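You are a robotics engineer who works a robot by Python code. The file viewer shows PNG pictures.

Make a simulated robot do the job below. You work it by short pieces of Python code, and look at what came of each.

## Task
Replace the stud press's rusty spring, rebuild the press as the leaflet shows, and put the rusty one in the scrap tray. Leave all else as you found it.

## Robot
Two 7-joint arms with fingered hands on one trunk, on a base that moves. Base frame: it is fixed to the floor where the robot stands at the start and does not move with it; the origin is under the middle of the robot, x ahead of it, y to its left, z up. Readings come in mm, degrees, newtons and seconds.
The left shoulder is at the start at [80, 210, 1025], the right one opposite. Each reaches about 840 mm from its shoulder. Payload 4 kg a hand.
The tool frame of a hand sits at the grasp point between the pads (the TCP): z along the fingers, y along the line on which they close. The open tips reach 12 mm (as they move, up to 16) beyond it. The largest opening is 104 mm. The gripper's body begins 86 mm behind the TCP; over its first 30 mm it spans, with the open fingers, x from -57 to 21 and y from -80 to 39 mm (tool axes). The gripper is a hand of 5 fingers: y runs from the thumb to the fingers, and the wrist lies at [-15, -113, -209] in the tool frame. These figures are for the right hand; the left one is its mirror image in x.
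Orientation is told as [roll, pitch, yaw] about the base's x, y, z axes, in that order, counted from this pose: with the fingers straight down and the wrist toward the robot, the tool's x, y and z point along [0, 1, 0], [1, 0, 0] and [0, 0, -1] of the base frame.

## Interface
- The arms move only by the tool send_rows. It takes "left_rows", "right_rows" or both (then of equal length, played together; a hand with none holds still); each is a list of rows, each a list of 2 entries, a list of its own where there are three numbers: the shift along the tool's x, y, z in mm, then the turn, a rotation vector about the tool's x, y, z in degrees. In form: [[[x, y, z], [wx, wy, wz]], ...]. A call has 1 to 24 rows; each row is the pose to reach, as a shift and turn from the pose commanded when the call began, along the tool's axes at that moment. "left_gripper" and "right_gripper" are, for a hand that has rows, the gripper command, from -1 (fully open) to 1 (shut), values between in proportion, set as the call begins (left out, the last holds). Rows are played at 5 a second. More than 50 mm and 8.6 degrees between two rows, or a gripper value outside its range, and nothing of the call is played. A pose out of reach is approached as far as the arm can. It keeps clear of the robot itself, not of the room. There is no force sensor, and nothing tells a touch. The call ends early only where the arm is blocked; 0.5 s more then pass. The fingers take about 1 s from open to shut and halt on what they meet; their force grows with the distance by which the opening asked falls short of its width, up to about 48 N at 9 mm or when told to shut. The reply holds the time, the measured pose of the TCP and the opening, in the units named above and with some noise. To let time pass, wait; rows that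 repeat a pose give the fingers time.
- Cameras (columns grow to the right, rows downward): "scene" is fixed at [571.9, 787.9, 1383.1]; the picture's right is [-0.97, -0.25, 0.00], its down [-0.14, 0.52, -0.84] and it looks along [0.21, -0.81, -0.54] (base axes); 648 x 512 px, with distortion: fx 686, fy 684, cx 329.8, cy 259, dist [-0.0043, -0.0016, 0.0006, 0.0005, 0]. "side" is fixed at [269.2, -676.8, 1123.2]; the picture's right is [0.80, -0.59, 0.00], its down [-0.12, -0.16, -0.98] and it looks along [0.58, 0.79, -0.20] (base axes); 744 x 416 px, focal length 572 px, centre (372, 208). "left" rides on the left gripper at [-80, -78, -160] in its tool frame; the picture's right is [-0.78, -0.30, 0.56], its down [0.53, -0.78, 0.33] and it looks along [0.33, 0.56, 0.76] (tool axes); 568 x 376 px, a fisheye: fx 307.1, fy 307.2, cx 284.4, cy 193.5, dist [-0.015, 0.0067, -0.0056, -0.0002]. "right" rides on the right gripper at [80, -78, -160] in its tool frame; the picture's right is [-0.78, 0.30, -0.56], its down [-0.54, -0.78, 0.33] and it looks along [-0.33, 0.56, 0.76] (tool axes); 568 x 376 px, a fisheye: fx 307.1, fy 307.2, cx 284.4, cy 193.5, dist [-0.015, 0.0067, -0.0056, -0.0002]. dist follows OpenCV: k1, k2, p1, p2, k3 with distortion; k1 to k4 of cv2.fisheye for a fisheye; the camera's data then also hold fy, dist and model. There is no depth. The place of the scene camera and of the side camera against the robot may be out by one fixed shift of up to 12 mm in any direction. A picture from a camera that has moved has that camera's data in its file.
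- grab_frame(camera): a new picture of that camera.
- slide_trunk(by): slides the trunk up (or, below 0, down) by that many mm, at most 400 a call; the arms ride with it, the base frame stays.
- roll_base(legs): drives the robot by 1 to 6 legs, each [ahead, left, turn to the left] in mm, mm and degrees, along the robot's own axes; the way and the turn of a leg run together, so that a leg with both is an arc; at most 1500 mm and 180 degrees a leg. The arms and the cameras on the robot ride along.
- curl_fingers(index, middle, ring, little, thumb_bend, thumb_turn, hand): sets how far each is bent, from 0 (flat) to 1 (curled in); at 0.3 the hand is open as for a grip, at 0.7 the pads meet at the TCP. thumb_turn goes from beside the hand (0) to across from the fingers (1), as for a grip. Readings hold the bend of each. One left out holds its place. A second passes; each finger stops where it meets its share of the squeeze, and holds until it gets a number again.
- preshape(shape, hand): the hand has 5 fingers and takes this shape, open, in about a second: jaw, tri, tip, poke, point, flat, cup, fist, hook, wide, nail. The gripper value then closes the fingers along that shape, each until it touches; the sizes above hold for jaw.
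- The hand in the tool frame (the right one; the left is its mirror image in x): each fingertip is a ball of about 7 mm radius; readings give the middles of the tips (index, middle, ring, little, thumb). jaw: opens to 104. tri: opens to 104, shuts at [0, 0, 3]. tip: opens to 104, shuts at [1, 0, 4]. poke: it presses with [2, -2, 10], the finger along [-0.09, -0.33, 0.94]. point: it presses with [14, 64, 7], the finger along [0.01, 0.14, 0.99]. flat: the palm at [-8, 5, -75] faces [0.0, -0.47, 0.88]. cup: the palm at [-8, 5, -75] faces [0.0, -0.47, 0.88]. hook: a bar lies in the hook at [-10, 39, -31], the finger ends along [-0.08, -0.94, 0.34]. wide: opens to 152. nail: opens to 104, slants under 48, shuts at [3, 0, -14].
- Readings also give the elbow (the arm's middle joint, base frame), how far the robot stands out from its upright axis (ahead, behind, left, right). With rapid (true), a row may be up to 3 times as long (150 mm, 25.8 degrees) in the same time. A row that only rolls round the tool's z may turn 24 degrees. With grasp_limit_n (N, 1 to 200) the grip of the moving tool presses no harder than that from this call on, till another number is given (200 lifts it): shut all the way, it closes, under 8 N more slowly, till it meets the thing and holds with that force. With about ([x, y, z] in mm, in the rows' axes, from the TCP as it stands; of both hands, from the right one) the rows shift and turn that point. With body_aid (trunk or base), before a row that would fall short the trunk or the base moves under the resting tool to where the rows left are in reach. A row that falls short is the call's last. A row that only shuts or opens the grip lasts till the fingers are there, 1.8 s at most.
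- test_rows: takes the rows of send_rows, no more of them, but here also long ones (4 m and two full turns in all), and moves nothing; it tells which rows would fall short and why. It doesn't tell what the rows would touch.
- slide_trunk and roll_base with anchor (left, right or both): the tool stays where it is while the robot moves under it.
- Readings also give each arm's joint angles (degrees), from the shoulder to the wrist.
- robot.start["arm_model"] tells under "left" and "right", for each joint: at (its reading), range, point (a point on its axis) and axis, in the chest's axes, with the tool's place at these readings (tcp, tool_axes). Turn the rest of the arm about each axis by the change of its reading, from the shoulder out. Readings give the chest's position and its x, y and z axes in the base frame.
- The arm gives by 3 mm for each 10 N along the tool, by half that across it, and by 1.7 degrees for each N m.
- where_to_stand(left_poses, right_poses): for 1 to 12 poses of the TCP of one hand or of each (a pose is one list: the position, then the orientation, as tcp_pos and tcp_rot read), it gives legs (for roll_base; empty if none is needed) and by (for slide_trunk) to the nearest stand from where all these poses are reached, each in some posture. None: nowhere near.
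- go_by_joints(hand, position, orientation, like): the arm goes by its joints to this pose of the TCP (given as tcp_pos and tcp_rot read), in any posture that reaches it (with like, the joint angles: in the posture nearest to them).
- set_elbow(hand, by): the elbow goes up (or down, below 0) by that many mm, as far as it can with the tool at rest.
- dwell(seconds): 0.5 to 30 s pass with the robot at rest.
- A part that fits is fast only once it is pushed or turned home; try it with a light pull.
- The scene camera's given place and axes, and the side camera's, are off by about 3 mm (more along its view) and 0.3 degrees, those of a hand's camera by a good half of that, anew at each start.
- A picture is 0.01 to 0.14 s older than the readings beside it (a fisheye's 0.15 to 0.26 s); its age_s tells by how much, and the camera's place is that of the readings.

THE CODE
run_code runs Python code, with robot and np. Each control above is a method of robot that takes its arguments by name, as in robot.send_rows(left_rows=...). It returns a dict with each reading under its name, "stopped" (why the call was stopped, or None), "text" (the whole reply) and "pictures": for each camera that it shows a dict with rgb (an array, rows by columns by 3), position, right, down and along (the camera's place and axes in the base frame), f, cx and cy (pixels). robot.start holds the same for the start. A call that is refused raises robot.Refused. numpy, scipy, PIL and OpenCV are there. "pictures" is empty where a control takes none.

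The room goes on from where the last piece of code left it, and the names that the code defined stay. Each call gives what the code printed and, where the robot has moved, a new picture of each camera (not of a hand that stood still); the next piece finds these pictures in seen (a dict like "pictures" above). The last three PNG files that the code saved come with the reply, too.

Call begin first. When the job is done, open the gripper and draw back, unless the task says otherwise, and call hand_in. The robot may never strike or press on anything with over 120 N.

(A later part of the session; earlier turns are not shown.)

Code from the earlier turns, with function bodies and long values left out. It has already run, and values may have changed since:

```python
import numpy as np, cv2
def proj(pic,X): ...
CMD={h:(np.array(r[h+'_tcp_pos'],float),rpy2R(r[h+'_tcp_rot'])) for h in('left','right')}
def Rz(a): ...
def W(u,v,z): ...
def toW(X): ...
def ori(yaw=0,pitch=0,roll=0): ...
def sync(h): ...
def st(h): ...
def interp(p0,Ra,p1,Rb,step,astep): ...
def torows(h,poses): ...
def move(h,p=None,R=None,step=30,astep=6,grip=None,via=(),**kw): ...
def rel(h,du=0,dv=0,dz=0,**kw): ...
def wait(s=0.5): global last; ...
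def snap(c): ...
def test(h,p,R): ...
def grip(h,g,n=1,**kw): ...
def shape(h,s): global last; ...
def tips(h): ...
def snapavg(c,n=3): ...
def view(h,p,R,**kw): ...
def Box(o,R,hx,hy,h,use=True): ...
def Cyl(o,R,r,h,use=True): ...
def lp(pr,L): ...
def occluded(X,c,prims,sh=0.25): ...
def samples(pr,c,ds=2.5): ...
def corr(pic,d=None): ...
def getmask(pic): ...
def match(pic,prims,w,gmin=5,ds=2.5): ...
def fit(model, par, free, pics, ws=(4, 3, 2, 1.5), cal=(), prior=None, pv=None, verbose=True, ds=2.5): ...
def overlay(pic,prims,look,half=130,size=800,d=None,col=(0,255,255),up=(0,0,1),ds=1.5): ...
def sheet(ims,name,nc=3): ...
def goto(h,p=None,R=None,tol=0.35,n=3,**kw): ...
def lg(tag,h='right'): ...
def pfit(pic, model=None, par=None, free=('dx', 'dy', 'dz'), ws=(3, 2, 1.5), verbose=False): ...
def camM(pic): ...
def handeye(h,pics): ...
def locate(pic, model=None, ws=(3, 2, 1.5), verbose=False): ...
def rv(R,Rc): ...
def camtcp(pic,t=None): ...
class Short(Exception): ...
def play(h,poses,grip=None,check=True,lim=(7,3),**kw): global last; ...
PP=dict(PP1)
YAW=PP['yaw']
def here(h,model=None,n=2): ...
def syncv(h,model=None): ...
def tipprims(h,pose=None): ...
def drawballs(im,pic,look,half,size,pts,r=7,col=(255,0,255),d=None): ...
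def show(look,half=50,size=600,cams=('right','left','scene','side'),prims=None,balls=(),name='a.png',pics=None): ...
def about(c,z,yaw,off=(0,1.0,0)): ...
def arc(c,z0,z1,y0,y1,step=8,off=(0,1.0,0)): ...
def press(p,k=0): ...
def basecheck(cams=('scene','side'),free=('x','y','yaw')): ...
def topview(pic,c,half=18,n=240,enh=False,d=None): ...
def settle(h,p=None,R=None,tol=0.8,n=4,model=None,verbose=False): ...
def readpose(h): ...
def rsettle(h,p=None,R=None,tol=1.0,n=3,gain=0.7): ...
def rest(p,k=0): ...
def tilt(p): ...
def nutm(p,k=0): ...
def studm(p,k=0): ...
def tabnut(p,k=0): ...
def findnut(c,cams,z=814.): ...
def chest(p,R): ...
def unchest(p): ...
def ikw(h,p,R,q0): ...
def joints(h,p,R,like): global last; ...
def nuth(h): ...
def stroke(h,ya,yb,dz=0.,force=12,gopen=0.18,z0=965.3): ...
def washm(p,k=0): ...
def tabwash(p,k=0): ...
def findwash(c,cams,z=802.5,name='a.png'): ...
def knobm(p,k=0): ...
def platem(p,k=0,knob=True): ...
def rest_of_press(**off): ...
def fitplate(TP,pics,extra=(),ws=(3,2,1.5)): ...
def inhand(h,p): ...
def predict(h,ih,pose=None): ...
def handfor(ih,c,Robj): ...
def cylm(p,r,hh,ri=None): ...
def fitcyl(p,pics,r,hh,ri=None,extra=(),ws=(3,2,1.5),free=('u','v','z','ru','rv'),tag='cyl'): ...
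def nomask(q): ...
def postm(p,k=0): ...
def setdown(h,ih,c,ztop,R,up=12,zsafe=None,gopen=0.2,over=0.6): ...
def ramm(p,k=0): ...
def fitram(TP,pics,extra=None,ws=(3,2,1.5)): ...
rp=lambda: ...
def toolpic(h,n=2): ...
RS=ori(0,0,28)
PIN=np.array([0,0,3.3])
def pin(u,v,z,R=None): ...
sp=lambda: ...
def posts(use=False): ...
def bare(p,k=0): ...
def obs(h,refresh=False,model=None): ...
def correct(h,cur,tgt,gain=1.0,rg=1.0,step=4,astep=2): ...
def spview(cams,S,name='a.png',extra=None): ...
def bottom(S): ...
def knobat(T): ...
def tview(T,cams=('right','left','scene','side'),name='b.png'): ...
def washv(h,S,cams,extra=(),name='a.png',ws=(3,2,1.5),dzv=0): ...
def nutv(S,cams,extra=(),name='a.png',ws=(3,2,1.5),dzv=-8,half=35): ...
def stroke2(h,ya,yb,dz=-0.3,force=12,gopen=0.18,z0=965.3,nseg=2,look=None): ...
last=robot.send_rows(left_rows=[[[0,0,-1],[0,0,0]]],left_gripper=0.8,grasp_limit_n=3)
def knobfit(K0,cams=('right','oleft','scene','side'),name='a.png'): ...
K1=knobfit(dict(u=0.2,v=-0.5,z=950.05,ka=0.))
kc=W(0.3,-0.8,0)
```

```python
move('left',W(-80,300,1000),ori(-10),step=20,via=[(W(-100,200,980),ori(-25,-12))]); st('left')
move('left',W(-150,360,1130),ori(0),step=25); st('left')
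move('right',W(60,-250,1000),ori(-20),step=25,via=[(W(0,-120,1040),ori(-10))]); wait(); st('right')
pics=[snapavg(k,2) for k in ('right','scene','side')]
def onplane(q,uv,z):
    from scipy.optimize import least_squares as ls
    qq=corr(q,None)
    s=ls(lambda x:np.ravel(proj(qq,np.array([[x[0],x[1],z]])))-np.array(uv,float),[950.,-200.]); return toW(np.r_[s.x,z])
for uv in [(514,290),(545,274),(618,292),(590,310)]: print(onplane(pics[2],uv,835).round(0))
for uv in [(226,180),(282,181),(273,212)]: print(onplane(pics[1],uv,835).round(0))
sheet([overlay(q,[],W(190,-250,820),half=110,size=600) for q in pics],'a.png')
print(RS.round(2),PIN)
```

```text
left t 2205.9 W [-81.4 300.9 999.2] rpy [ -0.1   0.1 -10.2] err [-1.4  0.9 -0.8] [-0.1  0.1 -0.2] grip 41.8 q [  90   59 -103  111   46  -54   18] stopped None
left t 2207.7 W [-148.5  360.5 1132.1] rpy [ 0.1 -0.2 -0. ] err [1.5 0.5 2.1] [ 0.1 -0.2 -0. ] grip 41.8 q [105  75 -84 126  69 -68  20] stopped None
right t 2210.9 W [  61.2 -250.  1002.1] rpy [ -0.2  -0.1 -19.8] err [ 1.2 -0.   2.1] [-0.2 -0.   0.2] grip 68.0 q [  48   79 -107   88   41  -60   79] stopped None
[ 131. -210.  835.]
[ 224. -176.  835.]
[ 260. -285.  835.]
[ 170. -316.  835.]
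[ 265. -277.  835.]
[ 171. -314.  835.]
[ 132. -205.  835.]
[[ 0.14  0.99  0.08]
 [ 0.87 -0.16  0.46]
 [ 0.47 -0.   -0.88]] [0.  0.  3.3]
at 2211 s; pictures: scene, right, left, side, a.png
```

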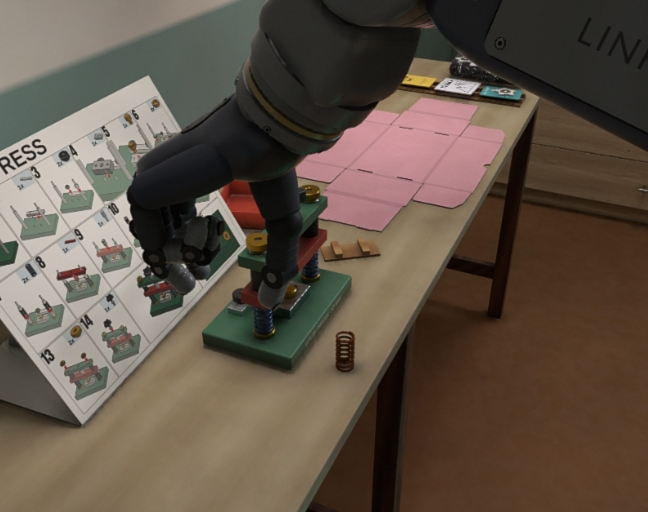

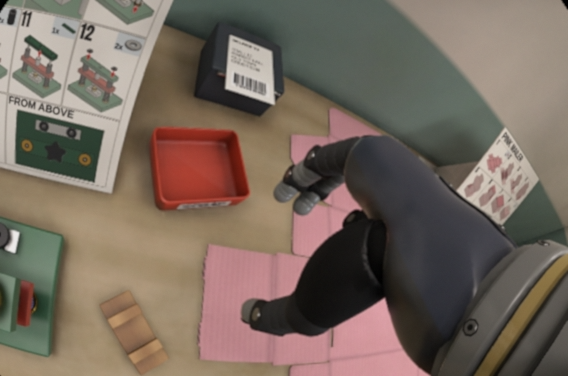

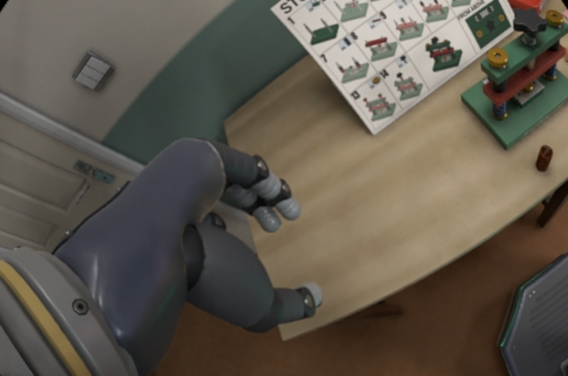

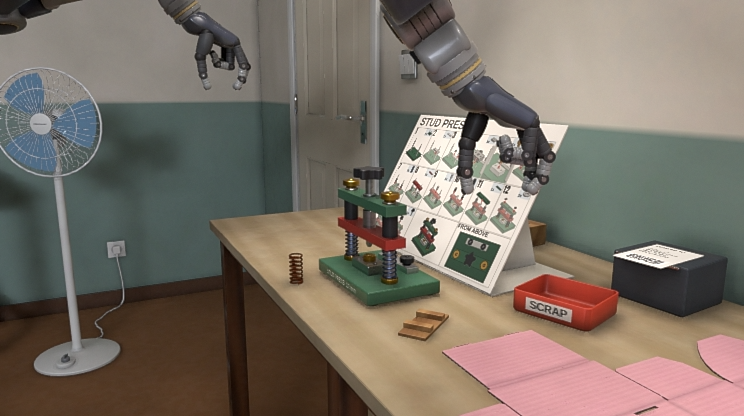

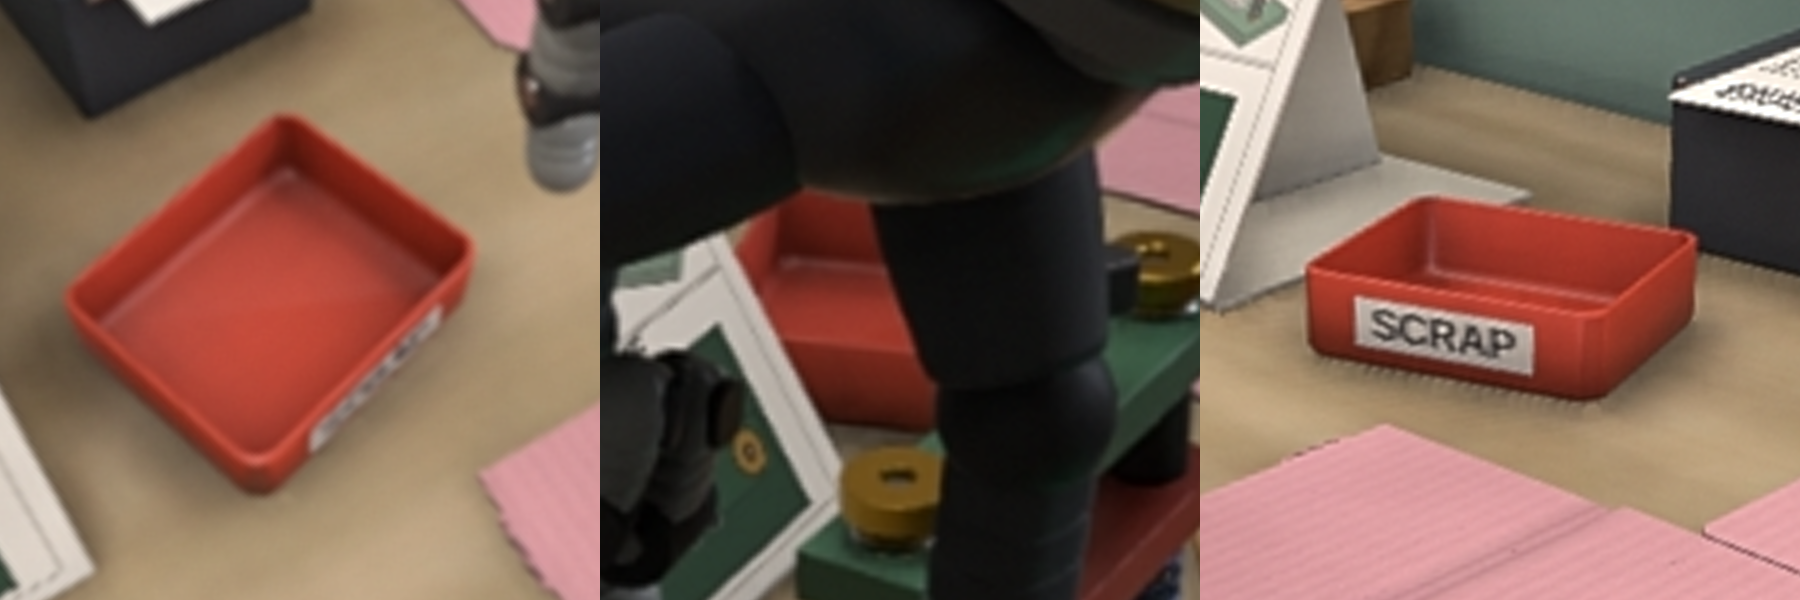

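```python
def traym(p,k=0): return [Box(W(p['u'],p['v'],800),Rz(YAW+p['a']),p['hx'],p['hy'],p['h'])]
TR,_,_=fit(traym,dict(u=197.,v=-246.,a=20.,hx=50.,hy=60.,h=35.),['u','v','a','hx','hy','h'],[pics[0],pics[2]],ws=(5,3,2))
print('leaflet bottom right',onplane(pics[2],(492,296),800).round(0),onplane(pics[0],(112,193),800).round(0))
sheet([overlay(q,traym(TR),W(190,-250,820),half=110,size=600) for q in (pics[0],pics[2])],'b.png',nc=2)
tc=W(TR['u'],TR['v'],800)
path=[about(tc,1000,20),about(tc,840,20)]
print(robot.test_rows(right_rows=torows('right',path))['text'][:300])
grip('right',0.22,grasp_limit_n=7)
sc=W(-108,60,800)
move('right',*about(sc,1040,20),step=25,via=[(W(-90,-150,1040),ori(10))]); st('right')
move('right',*about(sc,900,20),step=20); print(rsettle('right')); st('right')
pics=[snapavg(k,2) for k in ('right','scene','side')]
SP=fitcyl(dict(u=-108,v=60,z=850,ru=0,rv=0),pics,11.3,50,None,ws=(4,3,2),free=('u','v','z'))
sheet([overlay(q,cylm(SP,11.3,50),W(SP['u'],SP['v'],828),half=45,size=500) for q in pics],'a.png')
```

```text
rms [(174, 0.27), (183, 0.41)]
{'u': 197.55, 'v': -242.55, 'a': 18.1, 'hx': 47.15, 'hy': 57.99, 'h': 35.25}
leaflet bottom right [ 147. -142.  800.] [ 142. -144.  800.]
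right hand would fall short: row 2 (row 2: joint 4 at its end (1 is at the shoulder); short by 29.0 mm and 0.0 degrees; the last pose is in reach with the trunk moved by -150.0 mm; with body_aid the robot looks for a place from which the rows are in reach)
right fingertips at the last pose, as now b
right t 2216.3 W [-109.4   60.  1040.5] rpy [ 0.  -0.2 20.1] err [-0.5  0.4  0.5] [ 0.1 -0.2  0.1] grip 39.5 q [  12   75 -102  107   35  -78   84] stopped None
[ 0.09 -0.12  0.14]
right t 2220.5 W [-108.4   59.3  900.4] rpy [-0.2  0.3 20.1] err [ 0.5 -0.4  0.4] [-0.3  0.2  0.1] grip 39.5 q [  11   61 -116   92   18  -63   90] stopped None
cyl {'u': -108.51, 'v': 60.42, 'z': 849.12, 'ru': 0.0, 'rv': 0.0}
at 2220 s; pictures: scene, right, side, b.png, a.png
```

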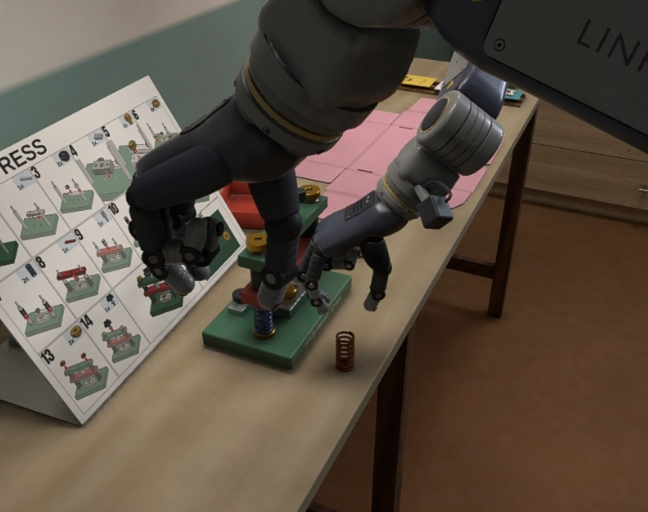

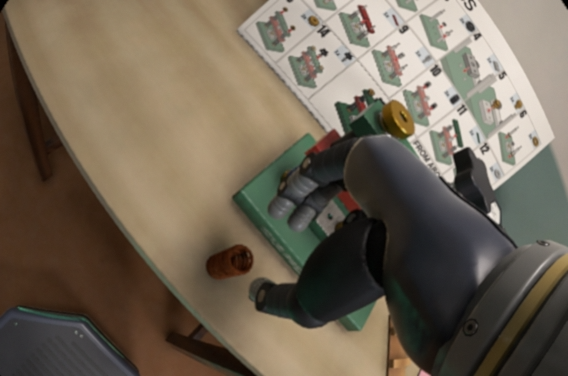

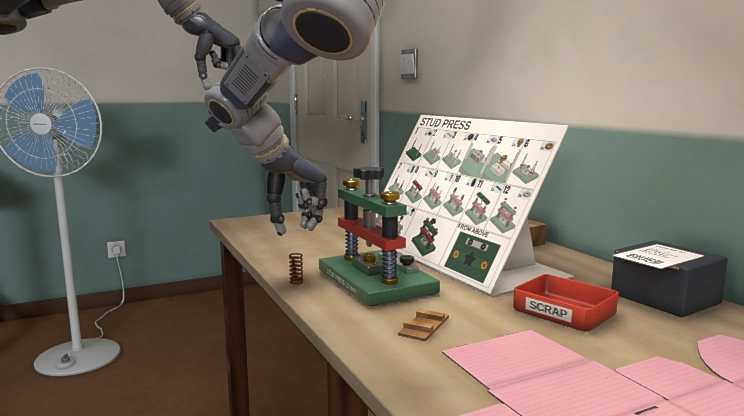

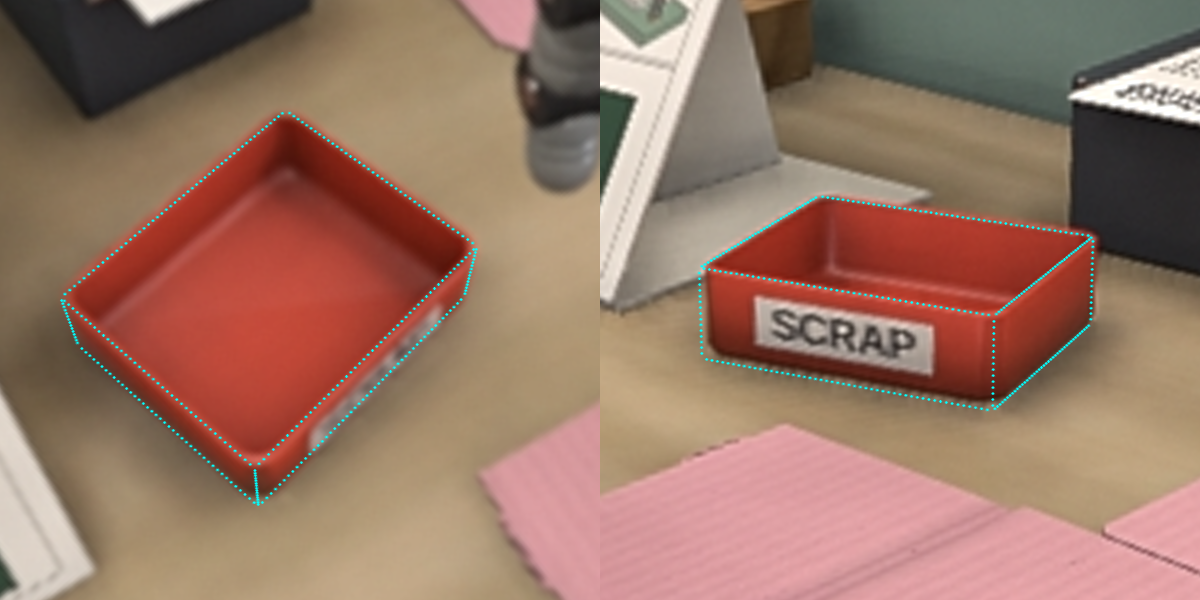

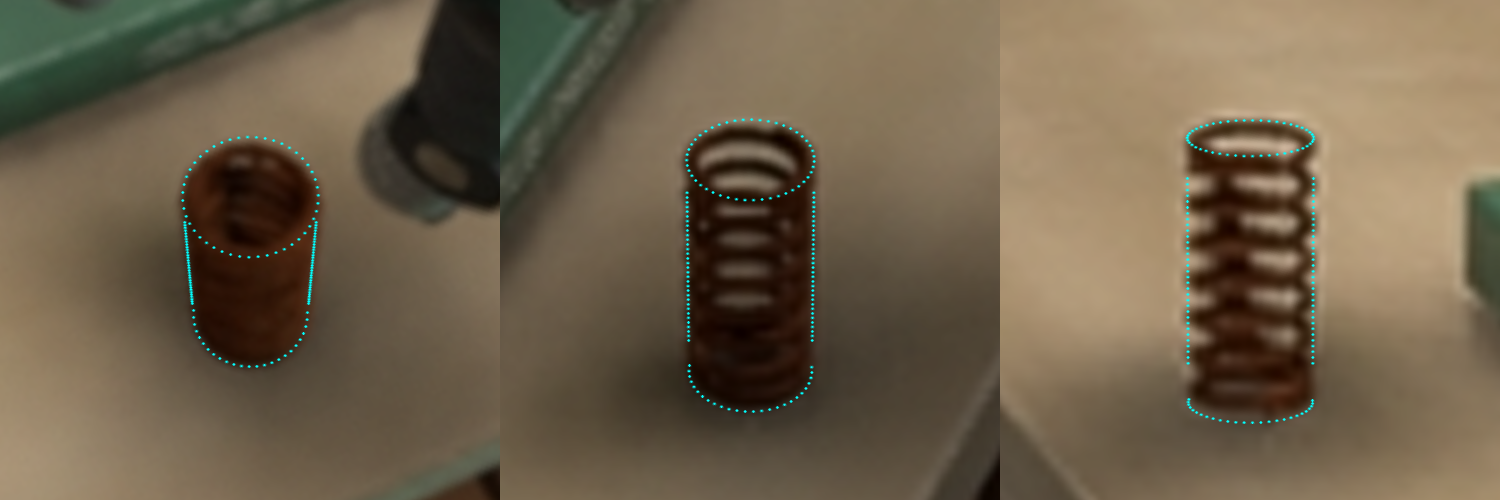

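```python
sc=W(SP['u'],SP['v'],800)
move('right',*about(sc,865,20),step=12); print(rsettle('right'))
move('right',*about(sc,842,20),step=6); print(rsettle('right')); st('right')
grip('right',1,grasp_limit_n=7); wait(); tips('right')
rel('right',dz=30,step=8); wait(); tips('right'); st('right')
pics=[snapavg(k,2) for k in ('right','scene','side')]
SP1=fitcyl(dict(SP,z=SP['z']+30),pics,11.3,50,None,ws=(4,3,2))
sheet([overlay(q,cylm(SP1,11.3,50),W(SP1['u'],SP1['v'],858),half=45,size=500) for q in pics],'a.png')
ihS=inhand('right',SP1); print(ihS[0])
```

```text
[-0.36  0.9  -0.18]
[0.68 0.61 0.15]
right t 2227.8 W [-108.5   60.5  841.9] rpy [-0.1 -0.3 20. ] err [ 1.   0.4 -0.1] [ 0.  -0.3 -0. ] grip 39.5 q [   9   55 -119   82   11  -57   94] stopped None
tri 16.9 [0.64, 0.64, 1.0, 1.0, 0.63, 1.0] [[8.7, 15.7, 3.3], [-7.7, 14.9, 3.8], [-25.1, -7.2, -62.9], [-35.8, -7.2, -68.7], [0.6, -17.6, 3.1]]
tri 17.0 [0.64, 0.64, 1.0, 1.0, 0.63, 1.0] [[8.7, 15.7, 3.3], [-7.7, 14.9, 3.8], [-24.6, -4.8, -64.9], [-37.0, -4.6, -71.1], [0.6, -17.6, 3.1]]
right t 2231.8 W [-108.3   59.1  872.8] rpy [-0.1 -0.3 20. ] err [ 1.2 -1.   0.8] [ 0.  -0.3 -0. ] grip 17.0 q [  10   58 -118   87   14  -61   93] stopped None
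cyl {'u': -108.78, 'v': 59.85, 'z': 879.93, 'ru': -1.83, 'rv': -0.82}
[ 0.33  0.17 -7.28]
at 2232 s; pictures: scene, right, side, a.png
```

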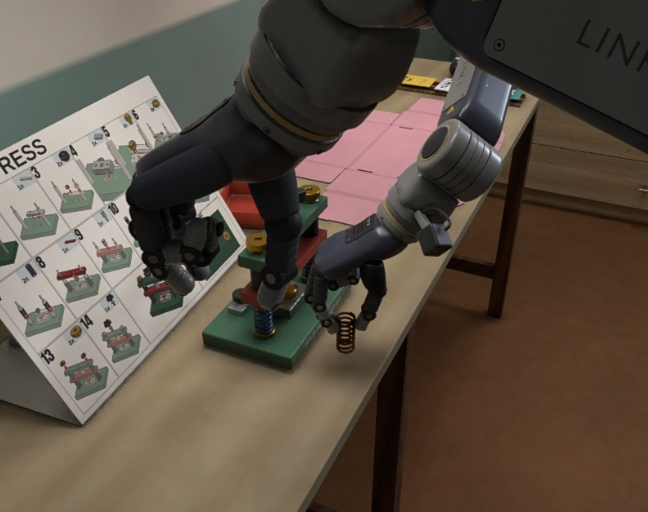

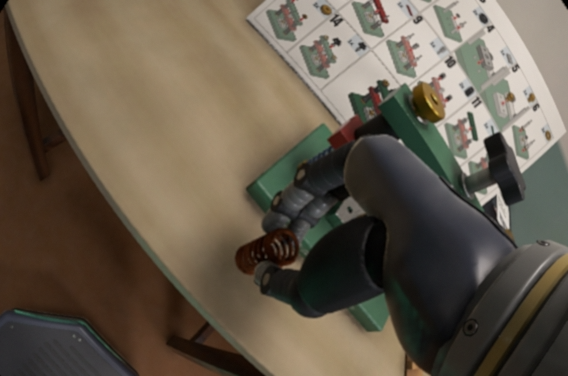

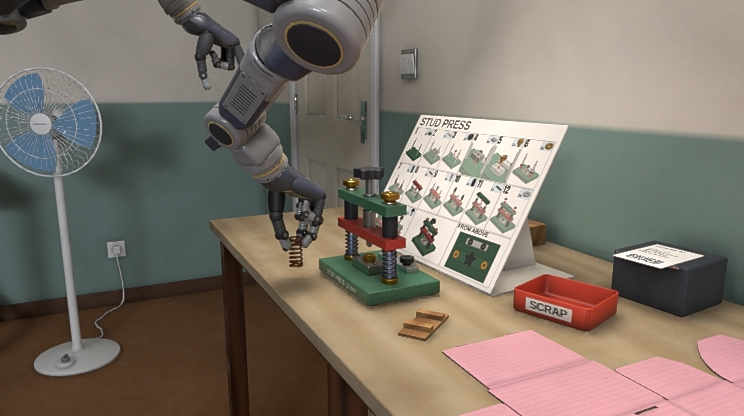

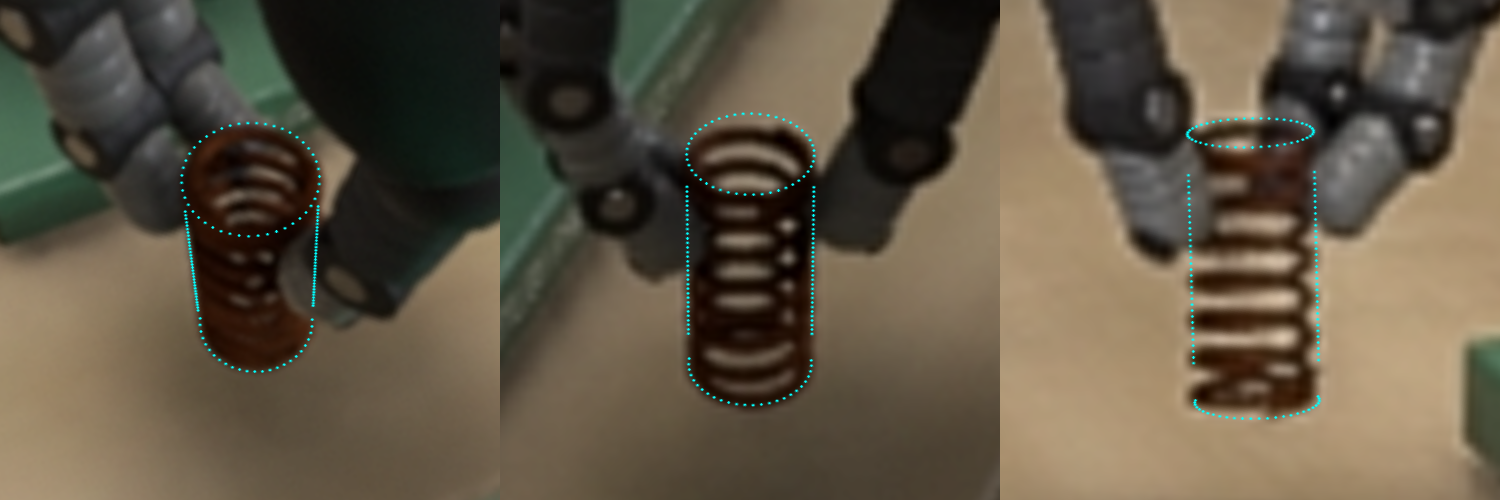

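```python
move('right',W(-112,60,1000),step=20)
move('right',W(-40,-260,1090),ori(18),step=20,via=[(W(-112,-150,1060),ori(18))]); st('right')
print([ (k,last[k]) for k in last if 'elbow' in k or 'chest' in k or 'trunk' in k])
last=robot.slide_trunk(by=-150); wait(); sync('left'); sync('right'); st('right'); st('left'); tips('right')
print([ (k,last[k]) for k in last if 'elbow' in k or 'chest' in k])
path=[about(tc,940,18),about(tc,842,18)]
print(robot.test_rows(right_rows=torows('right',path))['text'][:400])
```

```text
right t 2238.7 W [ -41.2 -258.  1091.7] rpy [-0.3 -0.4 18.1] err [-1.2  2.   1.7] [-0.2 -0.5  0.1] grip 0.0 q [  72  101 -109  111   73  -35   32] stopped None
[('left_elbow', [362.8, 634.9, 1273.4]), ('right_elbow', [378.9, -359.0, 1409.7]), ('trunk travel left (down, up)', [-723.0, 117.0]), ('chest position', [304.6, 155.9, 1348.6]), ('chest axes', [[0.9877, -0.1562, -0.0015], [0.1562, 0.9877, -0.0001], [0.0016, -0.0001, 1.0]])]
right t 2241.6 W [ -41.8 -259.   941.9] rpy [-0.3 -0.4 18.1] err [0. 0. 0.] [0. 0. 0.] grip 0.0 q [  72  101 -109  111   73  -34   32] stopped None
left t 2241.6 W [-149.1  362.5  981.7] rpy [ 0.1 -0.1 -0. ] err [0. 0. 0.] [0. 0. 0.] grip 41.8 q [105  76 -84 126  69 -68  20] stopped None
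tri 0.0 [0.71, 0.71, 1.0, 1.0, 0.71, 1.0] [[9.3, 3.2, 4.2], [-8.8, 1.3, 3.2], [-25.1, -5.1, -65.2], [-37.1, -5.8, -69.8], [-0.5, -5.1, 1.9]]
[('left_elbow', [360.8, 634.7, 1123.2]), ('right_elbow', [377.4, -355.3, 1261.7]), ('chest position', [305.4, 154.3, 1198.8]), ('chest axes', [[0.9877, -0.1562, -0.0016], [0.1562, 0.9877, -0.0001], [0.0016, -0.0001, 1.0]])]
every row is in reach
right fingertips at the last pose, as now bent (base frame): [[968.0, -193.0, 837.0], [970.0, -211.0, 838.0], [965.0, -228.0, 906.0], [966.0, -240.0, 911.0], [961.0, -204.0, 839.0]]
at 2242 s; pictures: scene, right, left, side
```

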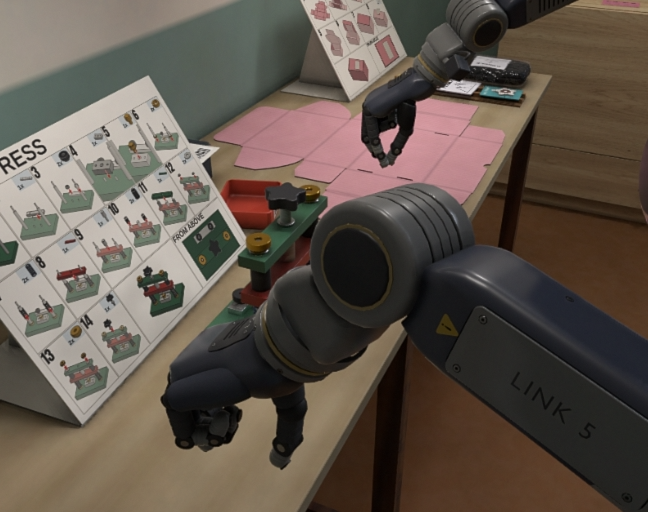

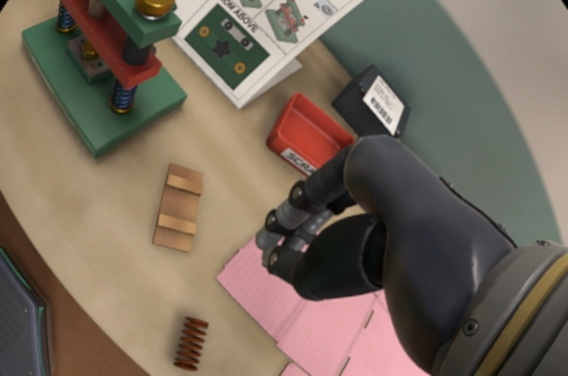

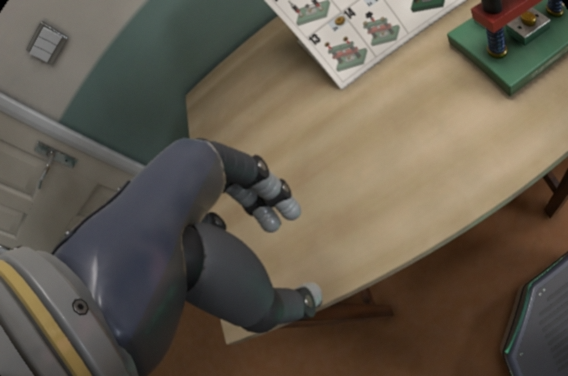

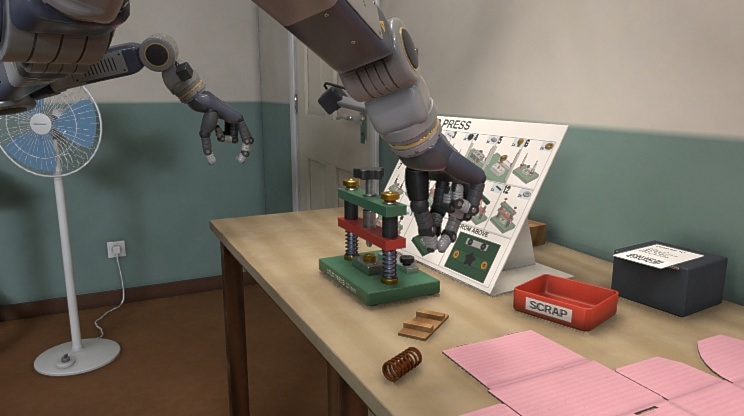

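```python
a=snapavg('side',2); wait(1.5); pics=[snapavg(k,3) for k in ('right','side')]
print('change',np.abs(a['rgb'][340:395,370:435].astype(int)-pics[1]['rgb'][340:395,370:435]).mean())
for uv in [(186,364),(196,324)]: print(onplane(pics[0],uv,811).round(1))
for uv in [(391,372),(414,356)]: print(onplane(pics[1],uv,811).round(1))
def lying(p,k=0):
    a=np.radians(YAW+p['a']); d=np.array([np.cos(a),np.sin(a),0]); R=np.c_[np.cross([0,0,1.],d),[0,0,1.],d]
    return [Cyl(W(p['u'],p['v'],p['z'])-d*25,R,11.3,50)]
e1=onplane(pics[0],(186,364),811); e2=onplane(pics[0],(196,324),811); m=(e1+e2)/2
L0=dict(u=m[0],v=m[1],z=811.3,a=np.degrees(np.arctan2(e2[1]-e1[1],e2[0]-e1[0])))
L1,_,_=fit(lying,L0,['u','v','a'],pics,ws=(5,3,2),ds=1.5)
sheet([overlay(q,lying(L1),W(L1['u'],L1['v'],811),half=70,size=600) for q in pics],'a.png',nc=2)
```

```text
change 0.6622843822843822
[-125.3 -304.1  811. ]
[ -88.4 -286.   811. ]
[-125.7 -304.8  811. ]
[ -82.4 -282.9  811. ]
rms [(115, 0.35), (140, 0.4)]
{'u': -106.53, 'v': -294.26, 'a': 26.1}
at 2243 s; pictures: scene, side, a.png
```

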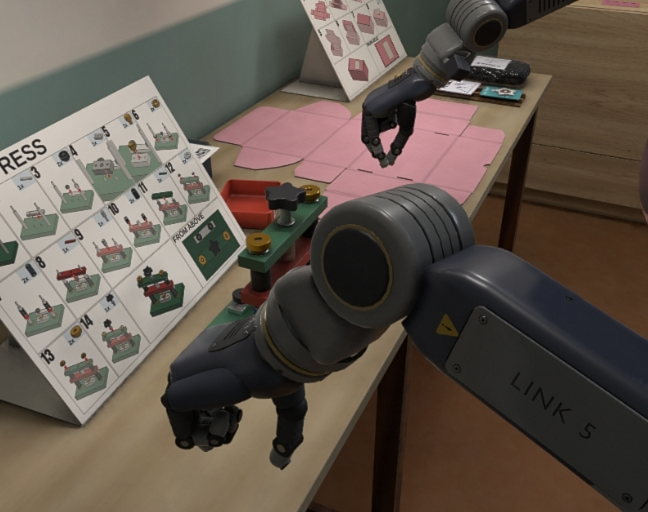

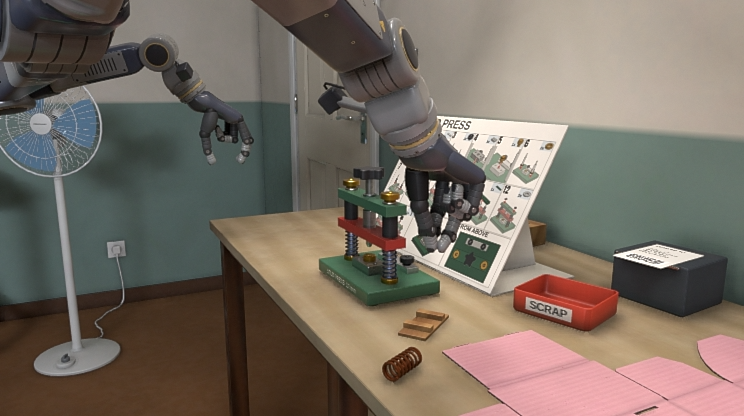

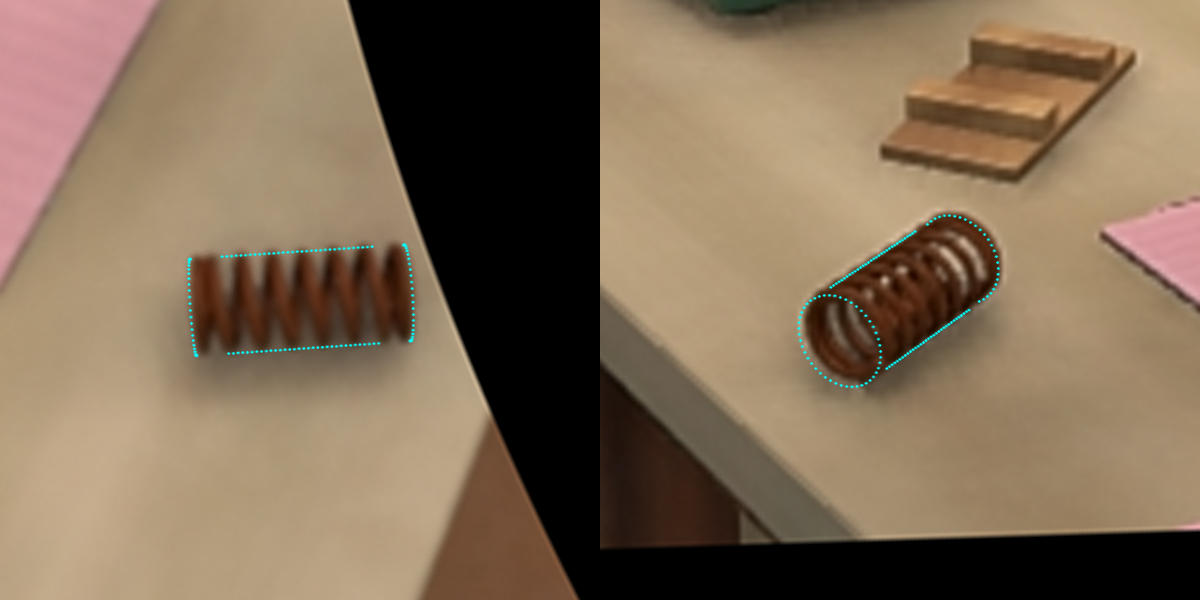

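```python
grip('right',0.15,grasp_limit_n=10); tips('right')
lc=W(L1['u'],L1['v'],800); ya=L1['a']-90
p0,R0=CMD['right']
def tst(poses,tag):
    P=[]; a,Ra=CMD['right']
    for (p,R) in poses:
        P+=interp(a,Ra,p,R,150,25); a,Ra=p,R
    t=robot.test_rows(right_rows=torows('right',P))['text']; print(tag,len(P),t[:260].split('\n')[0])
tst([about(lc,900,ya),about(lc,813,ya)],'pick')
for y in (-40,-30,18,70,90):
    tst([about(lc,900,ya),about(lc,813,ya),about(lc,880,ya),about(W(50,-280,0),890,y),about(tc,890,y),about(tc,816,y)],'tray %d'%y)
for uv in [(443,350),(462,414),(530,331)]: print('paper',onplane(pics[1],uv,801).round(0))
sc_=snapavg('scene',2)
from scipy.optimize import least_squares as ls
qs=corr(pics[1],None); qc=corr(sc_,None)
s=ls(lambda x:np.r_[np.ravel(proj(qs,x[None]))-[568,125],np.ravel(proj(qc,x[None]))-[149,76]],[1000.,-100,1000]); print('leaflet top right',toW(s.x).round(0),s.fun.round(1))
```

```text
tri 43.0 [0.53, 0.53, 0.95, 0.97, 0.54, 1.0] [[8.9, 28.9, 4.5], [-9.2, 28.9, 4.0], [-25.1, -6.9, -54.9], [-36.3, -7.7, -63.0], [-0.4, -30.2, 2.8]]
pick 4 every row is in reach
tray -40 10 every row is in reach
tray -30 10 every row is in reach
tray 18 12 every row is in reach
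tray 70 14 right hand would fall short: row 13, 14 (row 13: joint 4 at its end (1 is at the shoulder); short by 55.0 mm and 0.0 degrees; no clear posture reaches the last pose from here; it does with the base 100.0 mm ahead and 0.0 to the left and the trunk moved by -150
tray 90 15 right hand would fall short: row 13, 14, 15 (row 13: joint 4 at its end (1 is at the shoulder); short by 25.0 mm and 0.0 degrees; no clear posture reaches the last pose from here; it does with the base 200.0 mm ahead and 0.0 to the left; with body_aid the robo
paper [ -31. -268.  801.]
paper [ -94. -397.  801.]
paper [ 107. -274.  801.]
leaflet top right [ 291. -136. 1065.] [-0.1  0.4 -0.1 -0.4]
at 2244 s; pictures: scene, right, side
```

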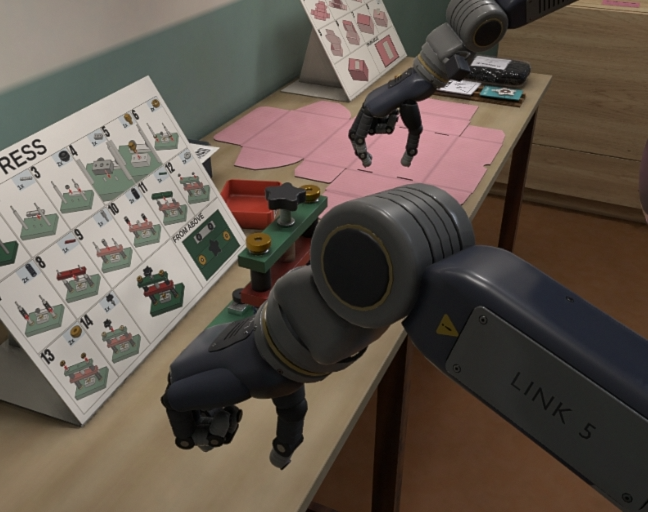

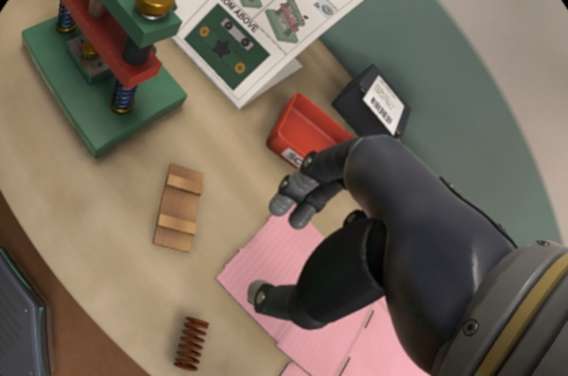

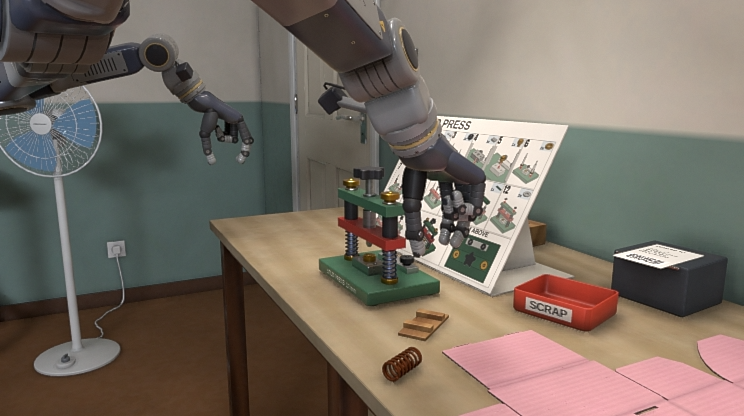

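```python
move('right',*about(lc,930,ya),step=15,astep=5); st('right')
move('right',*about(lc,850,ya),step=12); print(rsettle('right')); st('right')
pics=[snapavg(k,2) for k in ('right','side')]
L2,_,_=fit(lying,L1,['u','v','a'],pics,ws=(4,3,2),ds=1.5)
sheet([overlay(q,lying(L2),W(L2['u'],L2['v'],825),half=60,size=600) for q in pics],'a.png',nc=2)
print([ (k,last[k]) for k in last if 'elbow' in k])
```

```text
right t 2247.8 W [-107.5 -291.3  929.8] rpy [ -0.7  -0.1 -55.3] err [-0.4  2.1 -0.2] [-0.4  0.6  8.6] grip 43.3 q [  61   89 -104  122   49  -98  119] stopped None
Traceback (most recent call last):
  File "code150", line 1, in <module>
    move('right',*about(lc,930,ya),step=15,astep=5); st('right')
    ~~~~^^^^^^^^^^^^^^^^^^^^^^^^^^^^^^^^^^^^^^^^^^^
  File "code7", line 39, in move
    return play(h,poses,grip,**kw)
  File "code20", line 16, in play
    st(h); sync(h); raise Short('off by %.1f mm %.1f deg: %s'%(e,an,last['text'][:300]))
                    ^^^^^^^^^^^^^^^^^^^^^^^^^^^^^^^^^^^^^^^^^^^^^^^^^^^^^^^^^^^^^^^^^^^^
Short: off by 2.1 mm 8.6 deg: t: 2247.8
left_tcp_pos: [723.9, 449.8, 982.4]
left_tcp_rot: [0.1, -0.1, -9.4]
left_grip_width: 41.8
left_shape: tri
left_bend: [0.53, 0.54, 0.95, 0.96, 0.54, 1.0]
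left_fingertips: [[-9.0, 28.0, 3.7], [8.5, 29.8, 4.3], [24.9, -7.3, -55.6], [36.6, -8.1, -61.9], [-0.1, -30.3, 2.6]]
left_joint angles: [
at 2248 s; pictures: scene, right, side
```

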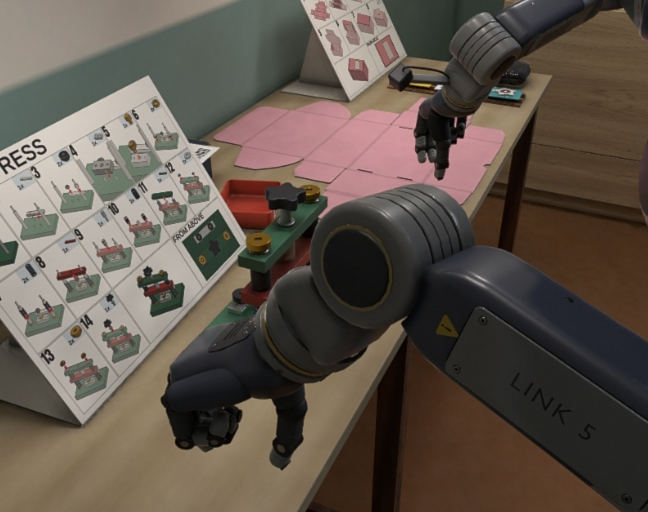

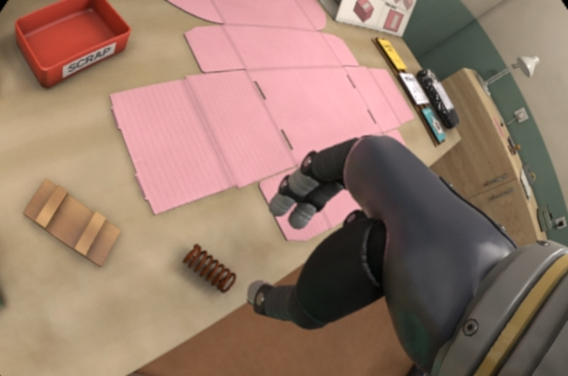

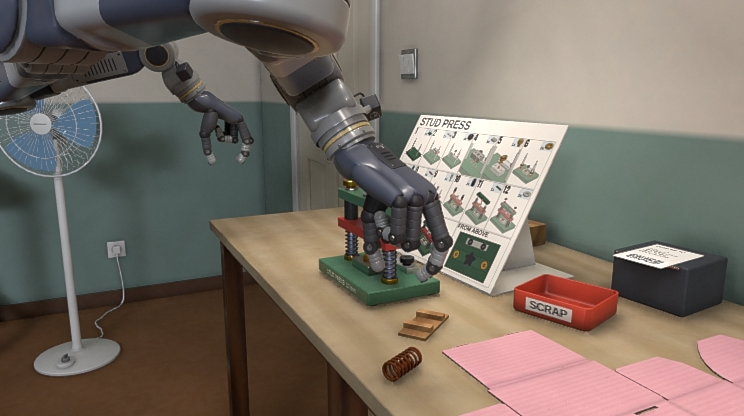

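```python
print(last['text'][-900:])
t=robot.test_rows(right_rows=[[[0,0,0],[0,0,0]]])['text']; print(t)
print(np.round(tipprims('right'),0))
print([j['range'] for j in robot.start['arm_model']['right']['joints']] if 'joints' in robot.start['arm_model']['right'] else robot.start['arm_model']['right'].keys())
```

```text
0, 28.0, 3.7], [8.5, 29.8, 4.3], [24.9, -7.3, -55.6], [36.6, -8.1, -61.9], [-0.1, -30.3, 2.6]]
left_joint angles: [105.3, 75.7, -84.4, 125.9, 69.4, -67.5, 19.6]
left_elbow: [361.3, 638.2, 1124.7]
right_tcp_pos: [658.6, -200.5, 929.8]
right_tcp_rot: [-0.7, -0.1, -64.7]
right_grip_width: 43.3
right_shape: tri
right_bend: [0.53, 0.53, 0.95, 0.96, 0.54, 1.0]
right_fingertips: [[8.9, 28.9, 4.5], [-9.2, 28.9, 4.0], [-25.1, -6.9, -54.9], [-37.4, -8.5, -62.0], [-0.4, -30.2, 2.8]]
right_joint angles: [60.6, 88.6, -104.1, 121.9, 48.8, -97.6, 119.0]
right_elbow: [437.9, -352.4, 1195.0]
right joints allow a turn about the tool's z of: [60.0, -60.0]
trunk travel left (down, up): [-573.0, 267.0]
robot x, y, heading: [303.3, 153.4, -8.8]
stands out: [453.0, 270.0, 551.0, 546.0]
chest position: [304.4, 155.1, 1199.1]
chest axes: [[0.9877, -0.1562, -0.0016], [0.1562, 0.9877, -0.0003], [0.0017, 0.0, 1.0]]
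every row is in reach
right fingertips at the last pose, as now bent (base frame): [[679.0, -225.0, 926.0], [663.0, -233.0, 926.0], [633.0, -207.0, 985.0], [622.0, -211.0, 992.0], [646.0, -176.0, 927.0]]
[[ 682. -220.  925.]
 [ 667. -230.  926.]
 [ 635. -208.  985.]
 [ 624. -213.  992.]
 [ 641. -176.  927.]]
dict_keys(['at', 'range', 'point', 'axis', 'slides', 'tcp', 'tool_axes'])
at 2248 s; pictures: scene, side
```

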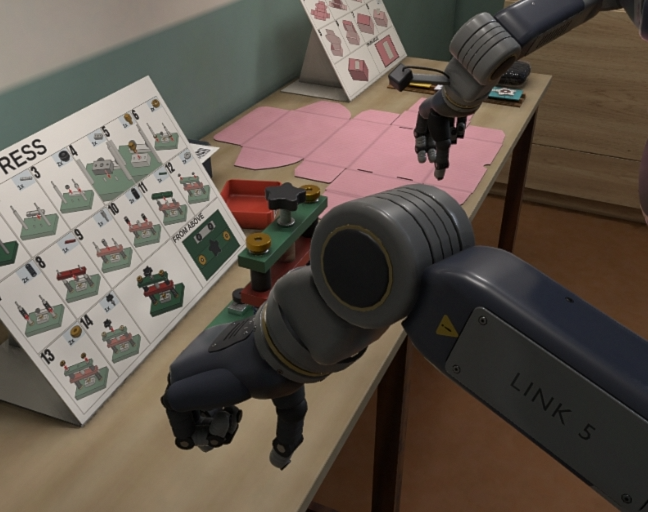

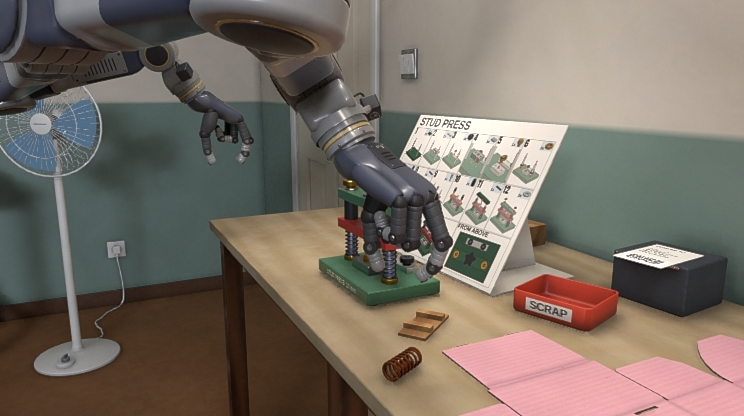

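```python
print(R0.round(3))
R0=np.array([[0,1,0],[1,0,0],[0,0,-1.]])
import types
used=set()
def names(co):
    s=set(co.co_names)
    for c_ in co.co_consts:
        if isinstance(c_,types.CodeType): s|=names(c_)
    return s
for n_,f_ in list(globals().items()):
    if isinstance(f_,types.FunctionType) and f_.__globals__ is globals():
        for x_ in names(f_.__code__):
            if x_ in globals() and not callable(globals()[x_]) and not isinstance(globals()[x_],types.ModuleType): used.add(x_)
print(sorted(used))
sync('right'); st('right'); print(np.round(tipprims('right'),0))
```

```text
[[-0.15  0.99  0.01]
 [ 0.99  0.15 -0.  ]
 [-0.01  0.01 -1.  ]]
['AM', 'CAL', 'CAM', 'CMD', 'HANDPOLY', 'HAVE', 'HE', 'HS', 'KP', 'NCAM', 'NP1', 'NUT', 'O', 'OBS', 'OBSPIC', 'PICS', 'PIN', 'PP', 'R0', 'RS', 'S', 'T', 'TURN', 'VIEWS', 'YAW', 'YM', 'last', 'r_', 'robot']
right t 2247.8 W [-107.5 -291.3  929.8] rpy [ -0.7  -0.1 -55.3] err [0. 0. 0.] [0. 0. 0.] grip 43.3 q [  61   89 -104  122   49  -98  119] stopped None
[[ 679. -223.  925.]
 [ 663. -231.  926.]
 [ 634. -205.  985.]
 [ 622. -208.  992.]
 [ 645. -173.  927.]]
at 2248 s; pictures: none, as the robot has not moved
```

```python
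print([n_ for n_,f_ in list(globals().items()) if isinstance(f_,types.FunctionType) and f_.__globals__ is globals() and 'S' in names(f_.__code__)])
print(robot.start['arm_model']['right']['range'])
tst([about(lc,900,ya),about(lc,813,ya)],'pick')
for y in (-35,):
    tst([about(lc,900,ya),about(lc,813,ya),about(lc,880,ya),about(W(50,-280,0),890,y),about(tc,890,y),about(tc,816,y)],'tray %d'%y)
move('right',*about(lc,890,-58),step=12,astep=3); st('right')
move('right',*about(lc,850,ya),step=10,astep=2); print(rsettle('right')); st('right')
pics=[snapavg(k,2) for k in ('right','side')]
L2,_,_=fit(lying,L1,['u','v','a'],pics,ws=(4,3,2),ds=1.5)
sheet([overlay(q,lying(L2),W(L2['u'],L2['v'],825),half=60,size=600) for q in pics],'a.png',nc=2)
print([ (k,last[k]) for k in last if 'elbow' in k])
```

```text
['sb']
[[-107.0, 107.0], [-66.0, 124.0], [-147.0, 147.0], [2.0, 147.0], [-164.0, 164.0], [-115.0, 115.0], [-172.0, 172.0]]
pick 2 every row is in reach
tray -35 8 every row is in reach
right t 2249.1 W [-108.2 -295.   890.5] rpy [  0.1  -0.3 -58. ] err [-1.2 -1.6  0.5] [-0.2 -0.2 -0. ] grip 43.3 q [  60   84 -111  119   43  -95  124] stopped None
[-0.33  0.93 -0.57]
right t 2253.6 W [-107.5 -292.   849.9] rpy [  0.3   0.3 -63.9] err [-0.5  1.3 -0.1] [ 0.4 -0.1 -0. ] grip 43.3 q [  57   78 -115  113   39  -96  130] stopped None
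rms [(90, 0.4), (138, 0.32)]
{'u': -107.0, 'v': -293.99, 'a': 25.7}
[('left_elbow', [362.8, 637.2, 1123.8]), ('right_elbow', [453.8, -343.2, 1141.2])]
at 2254 s; pictures: scene, right, side, a.png
```

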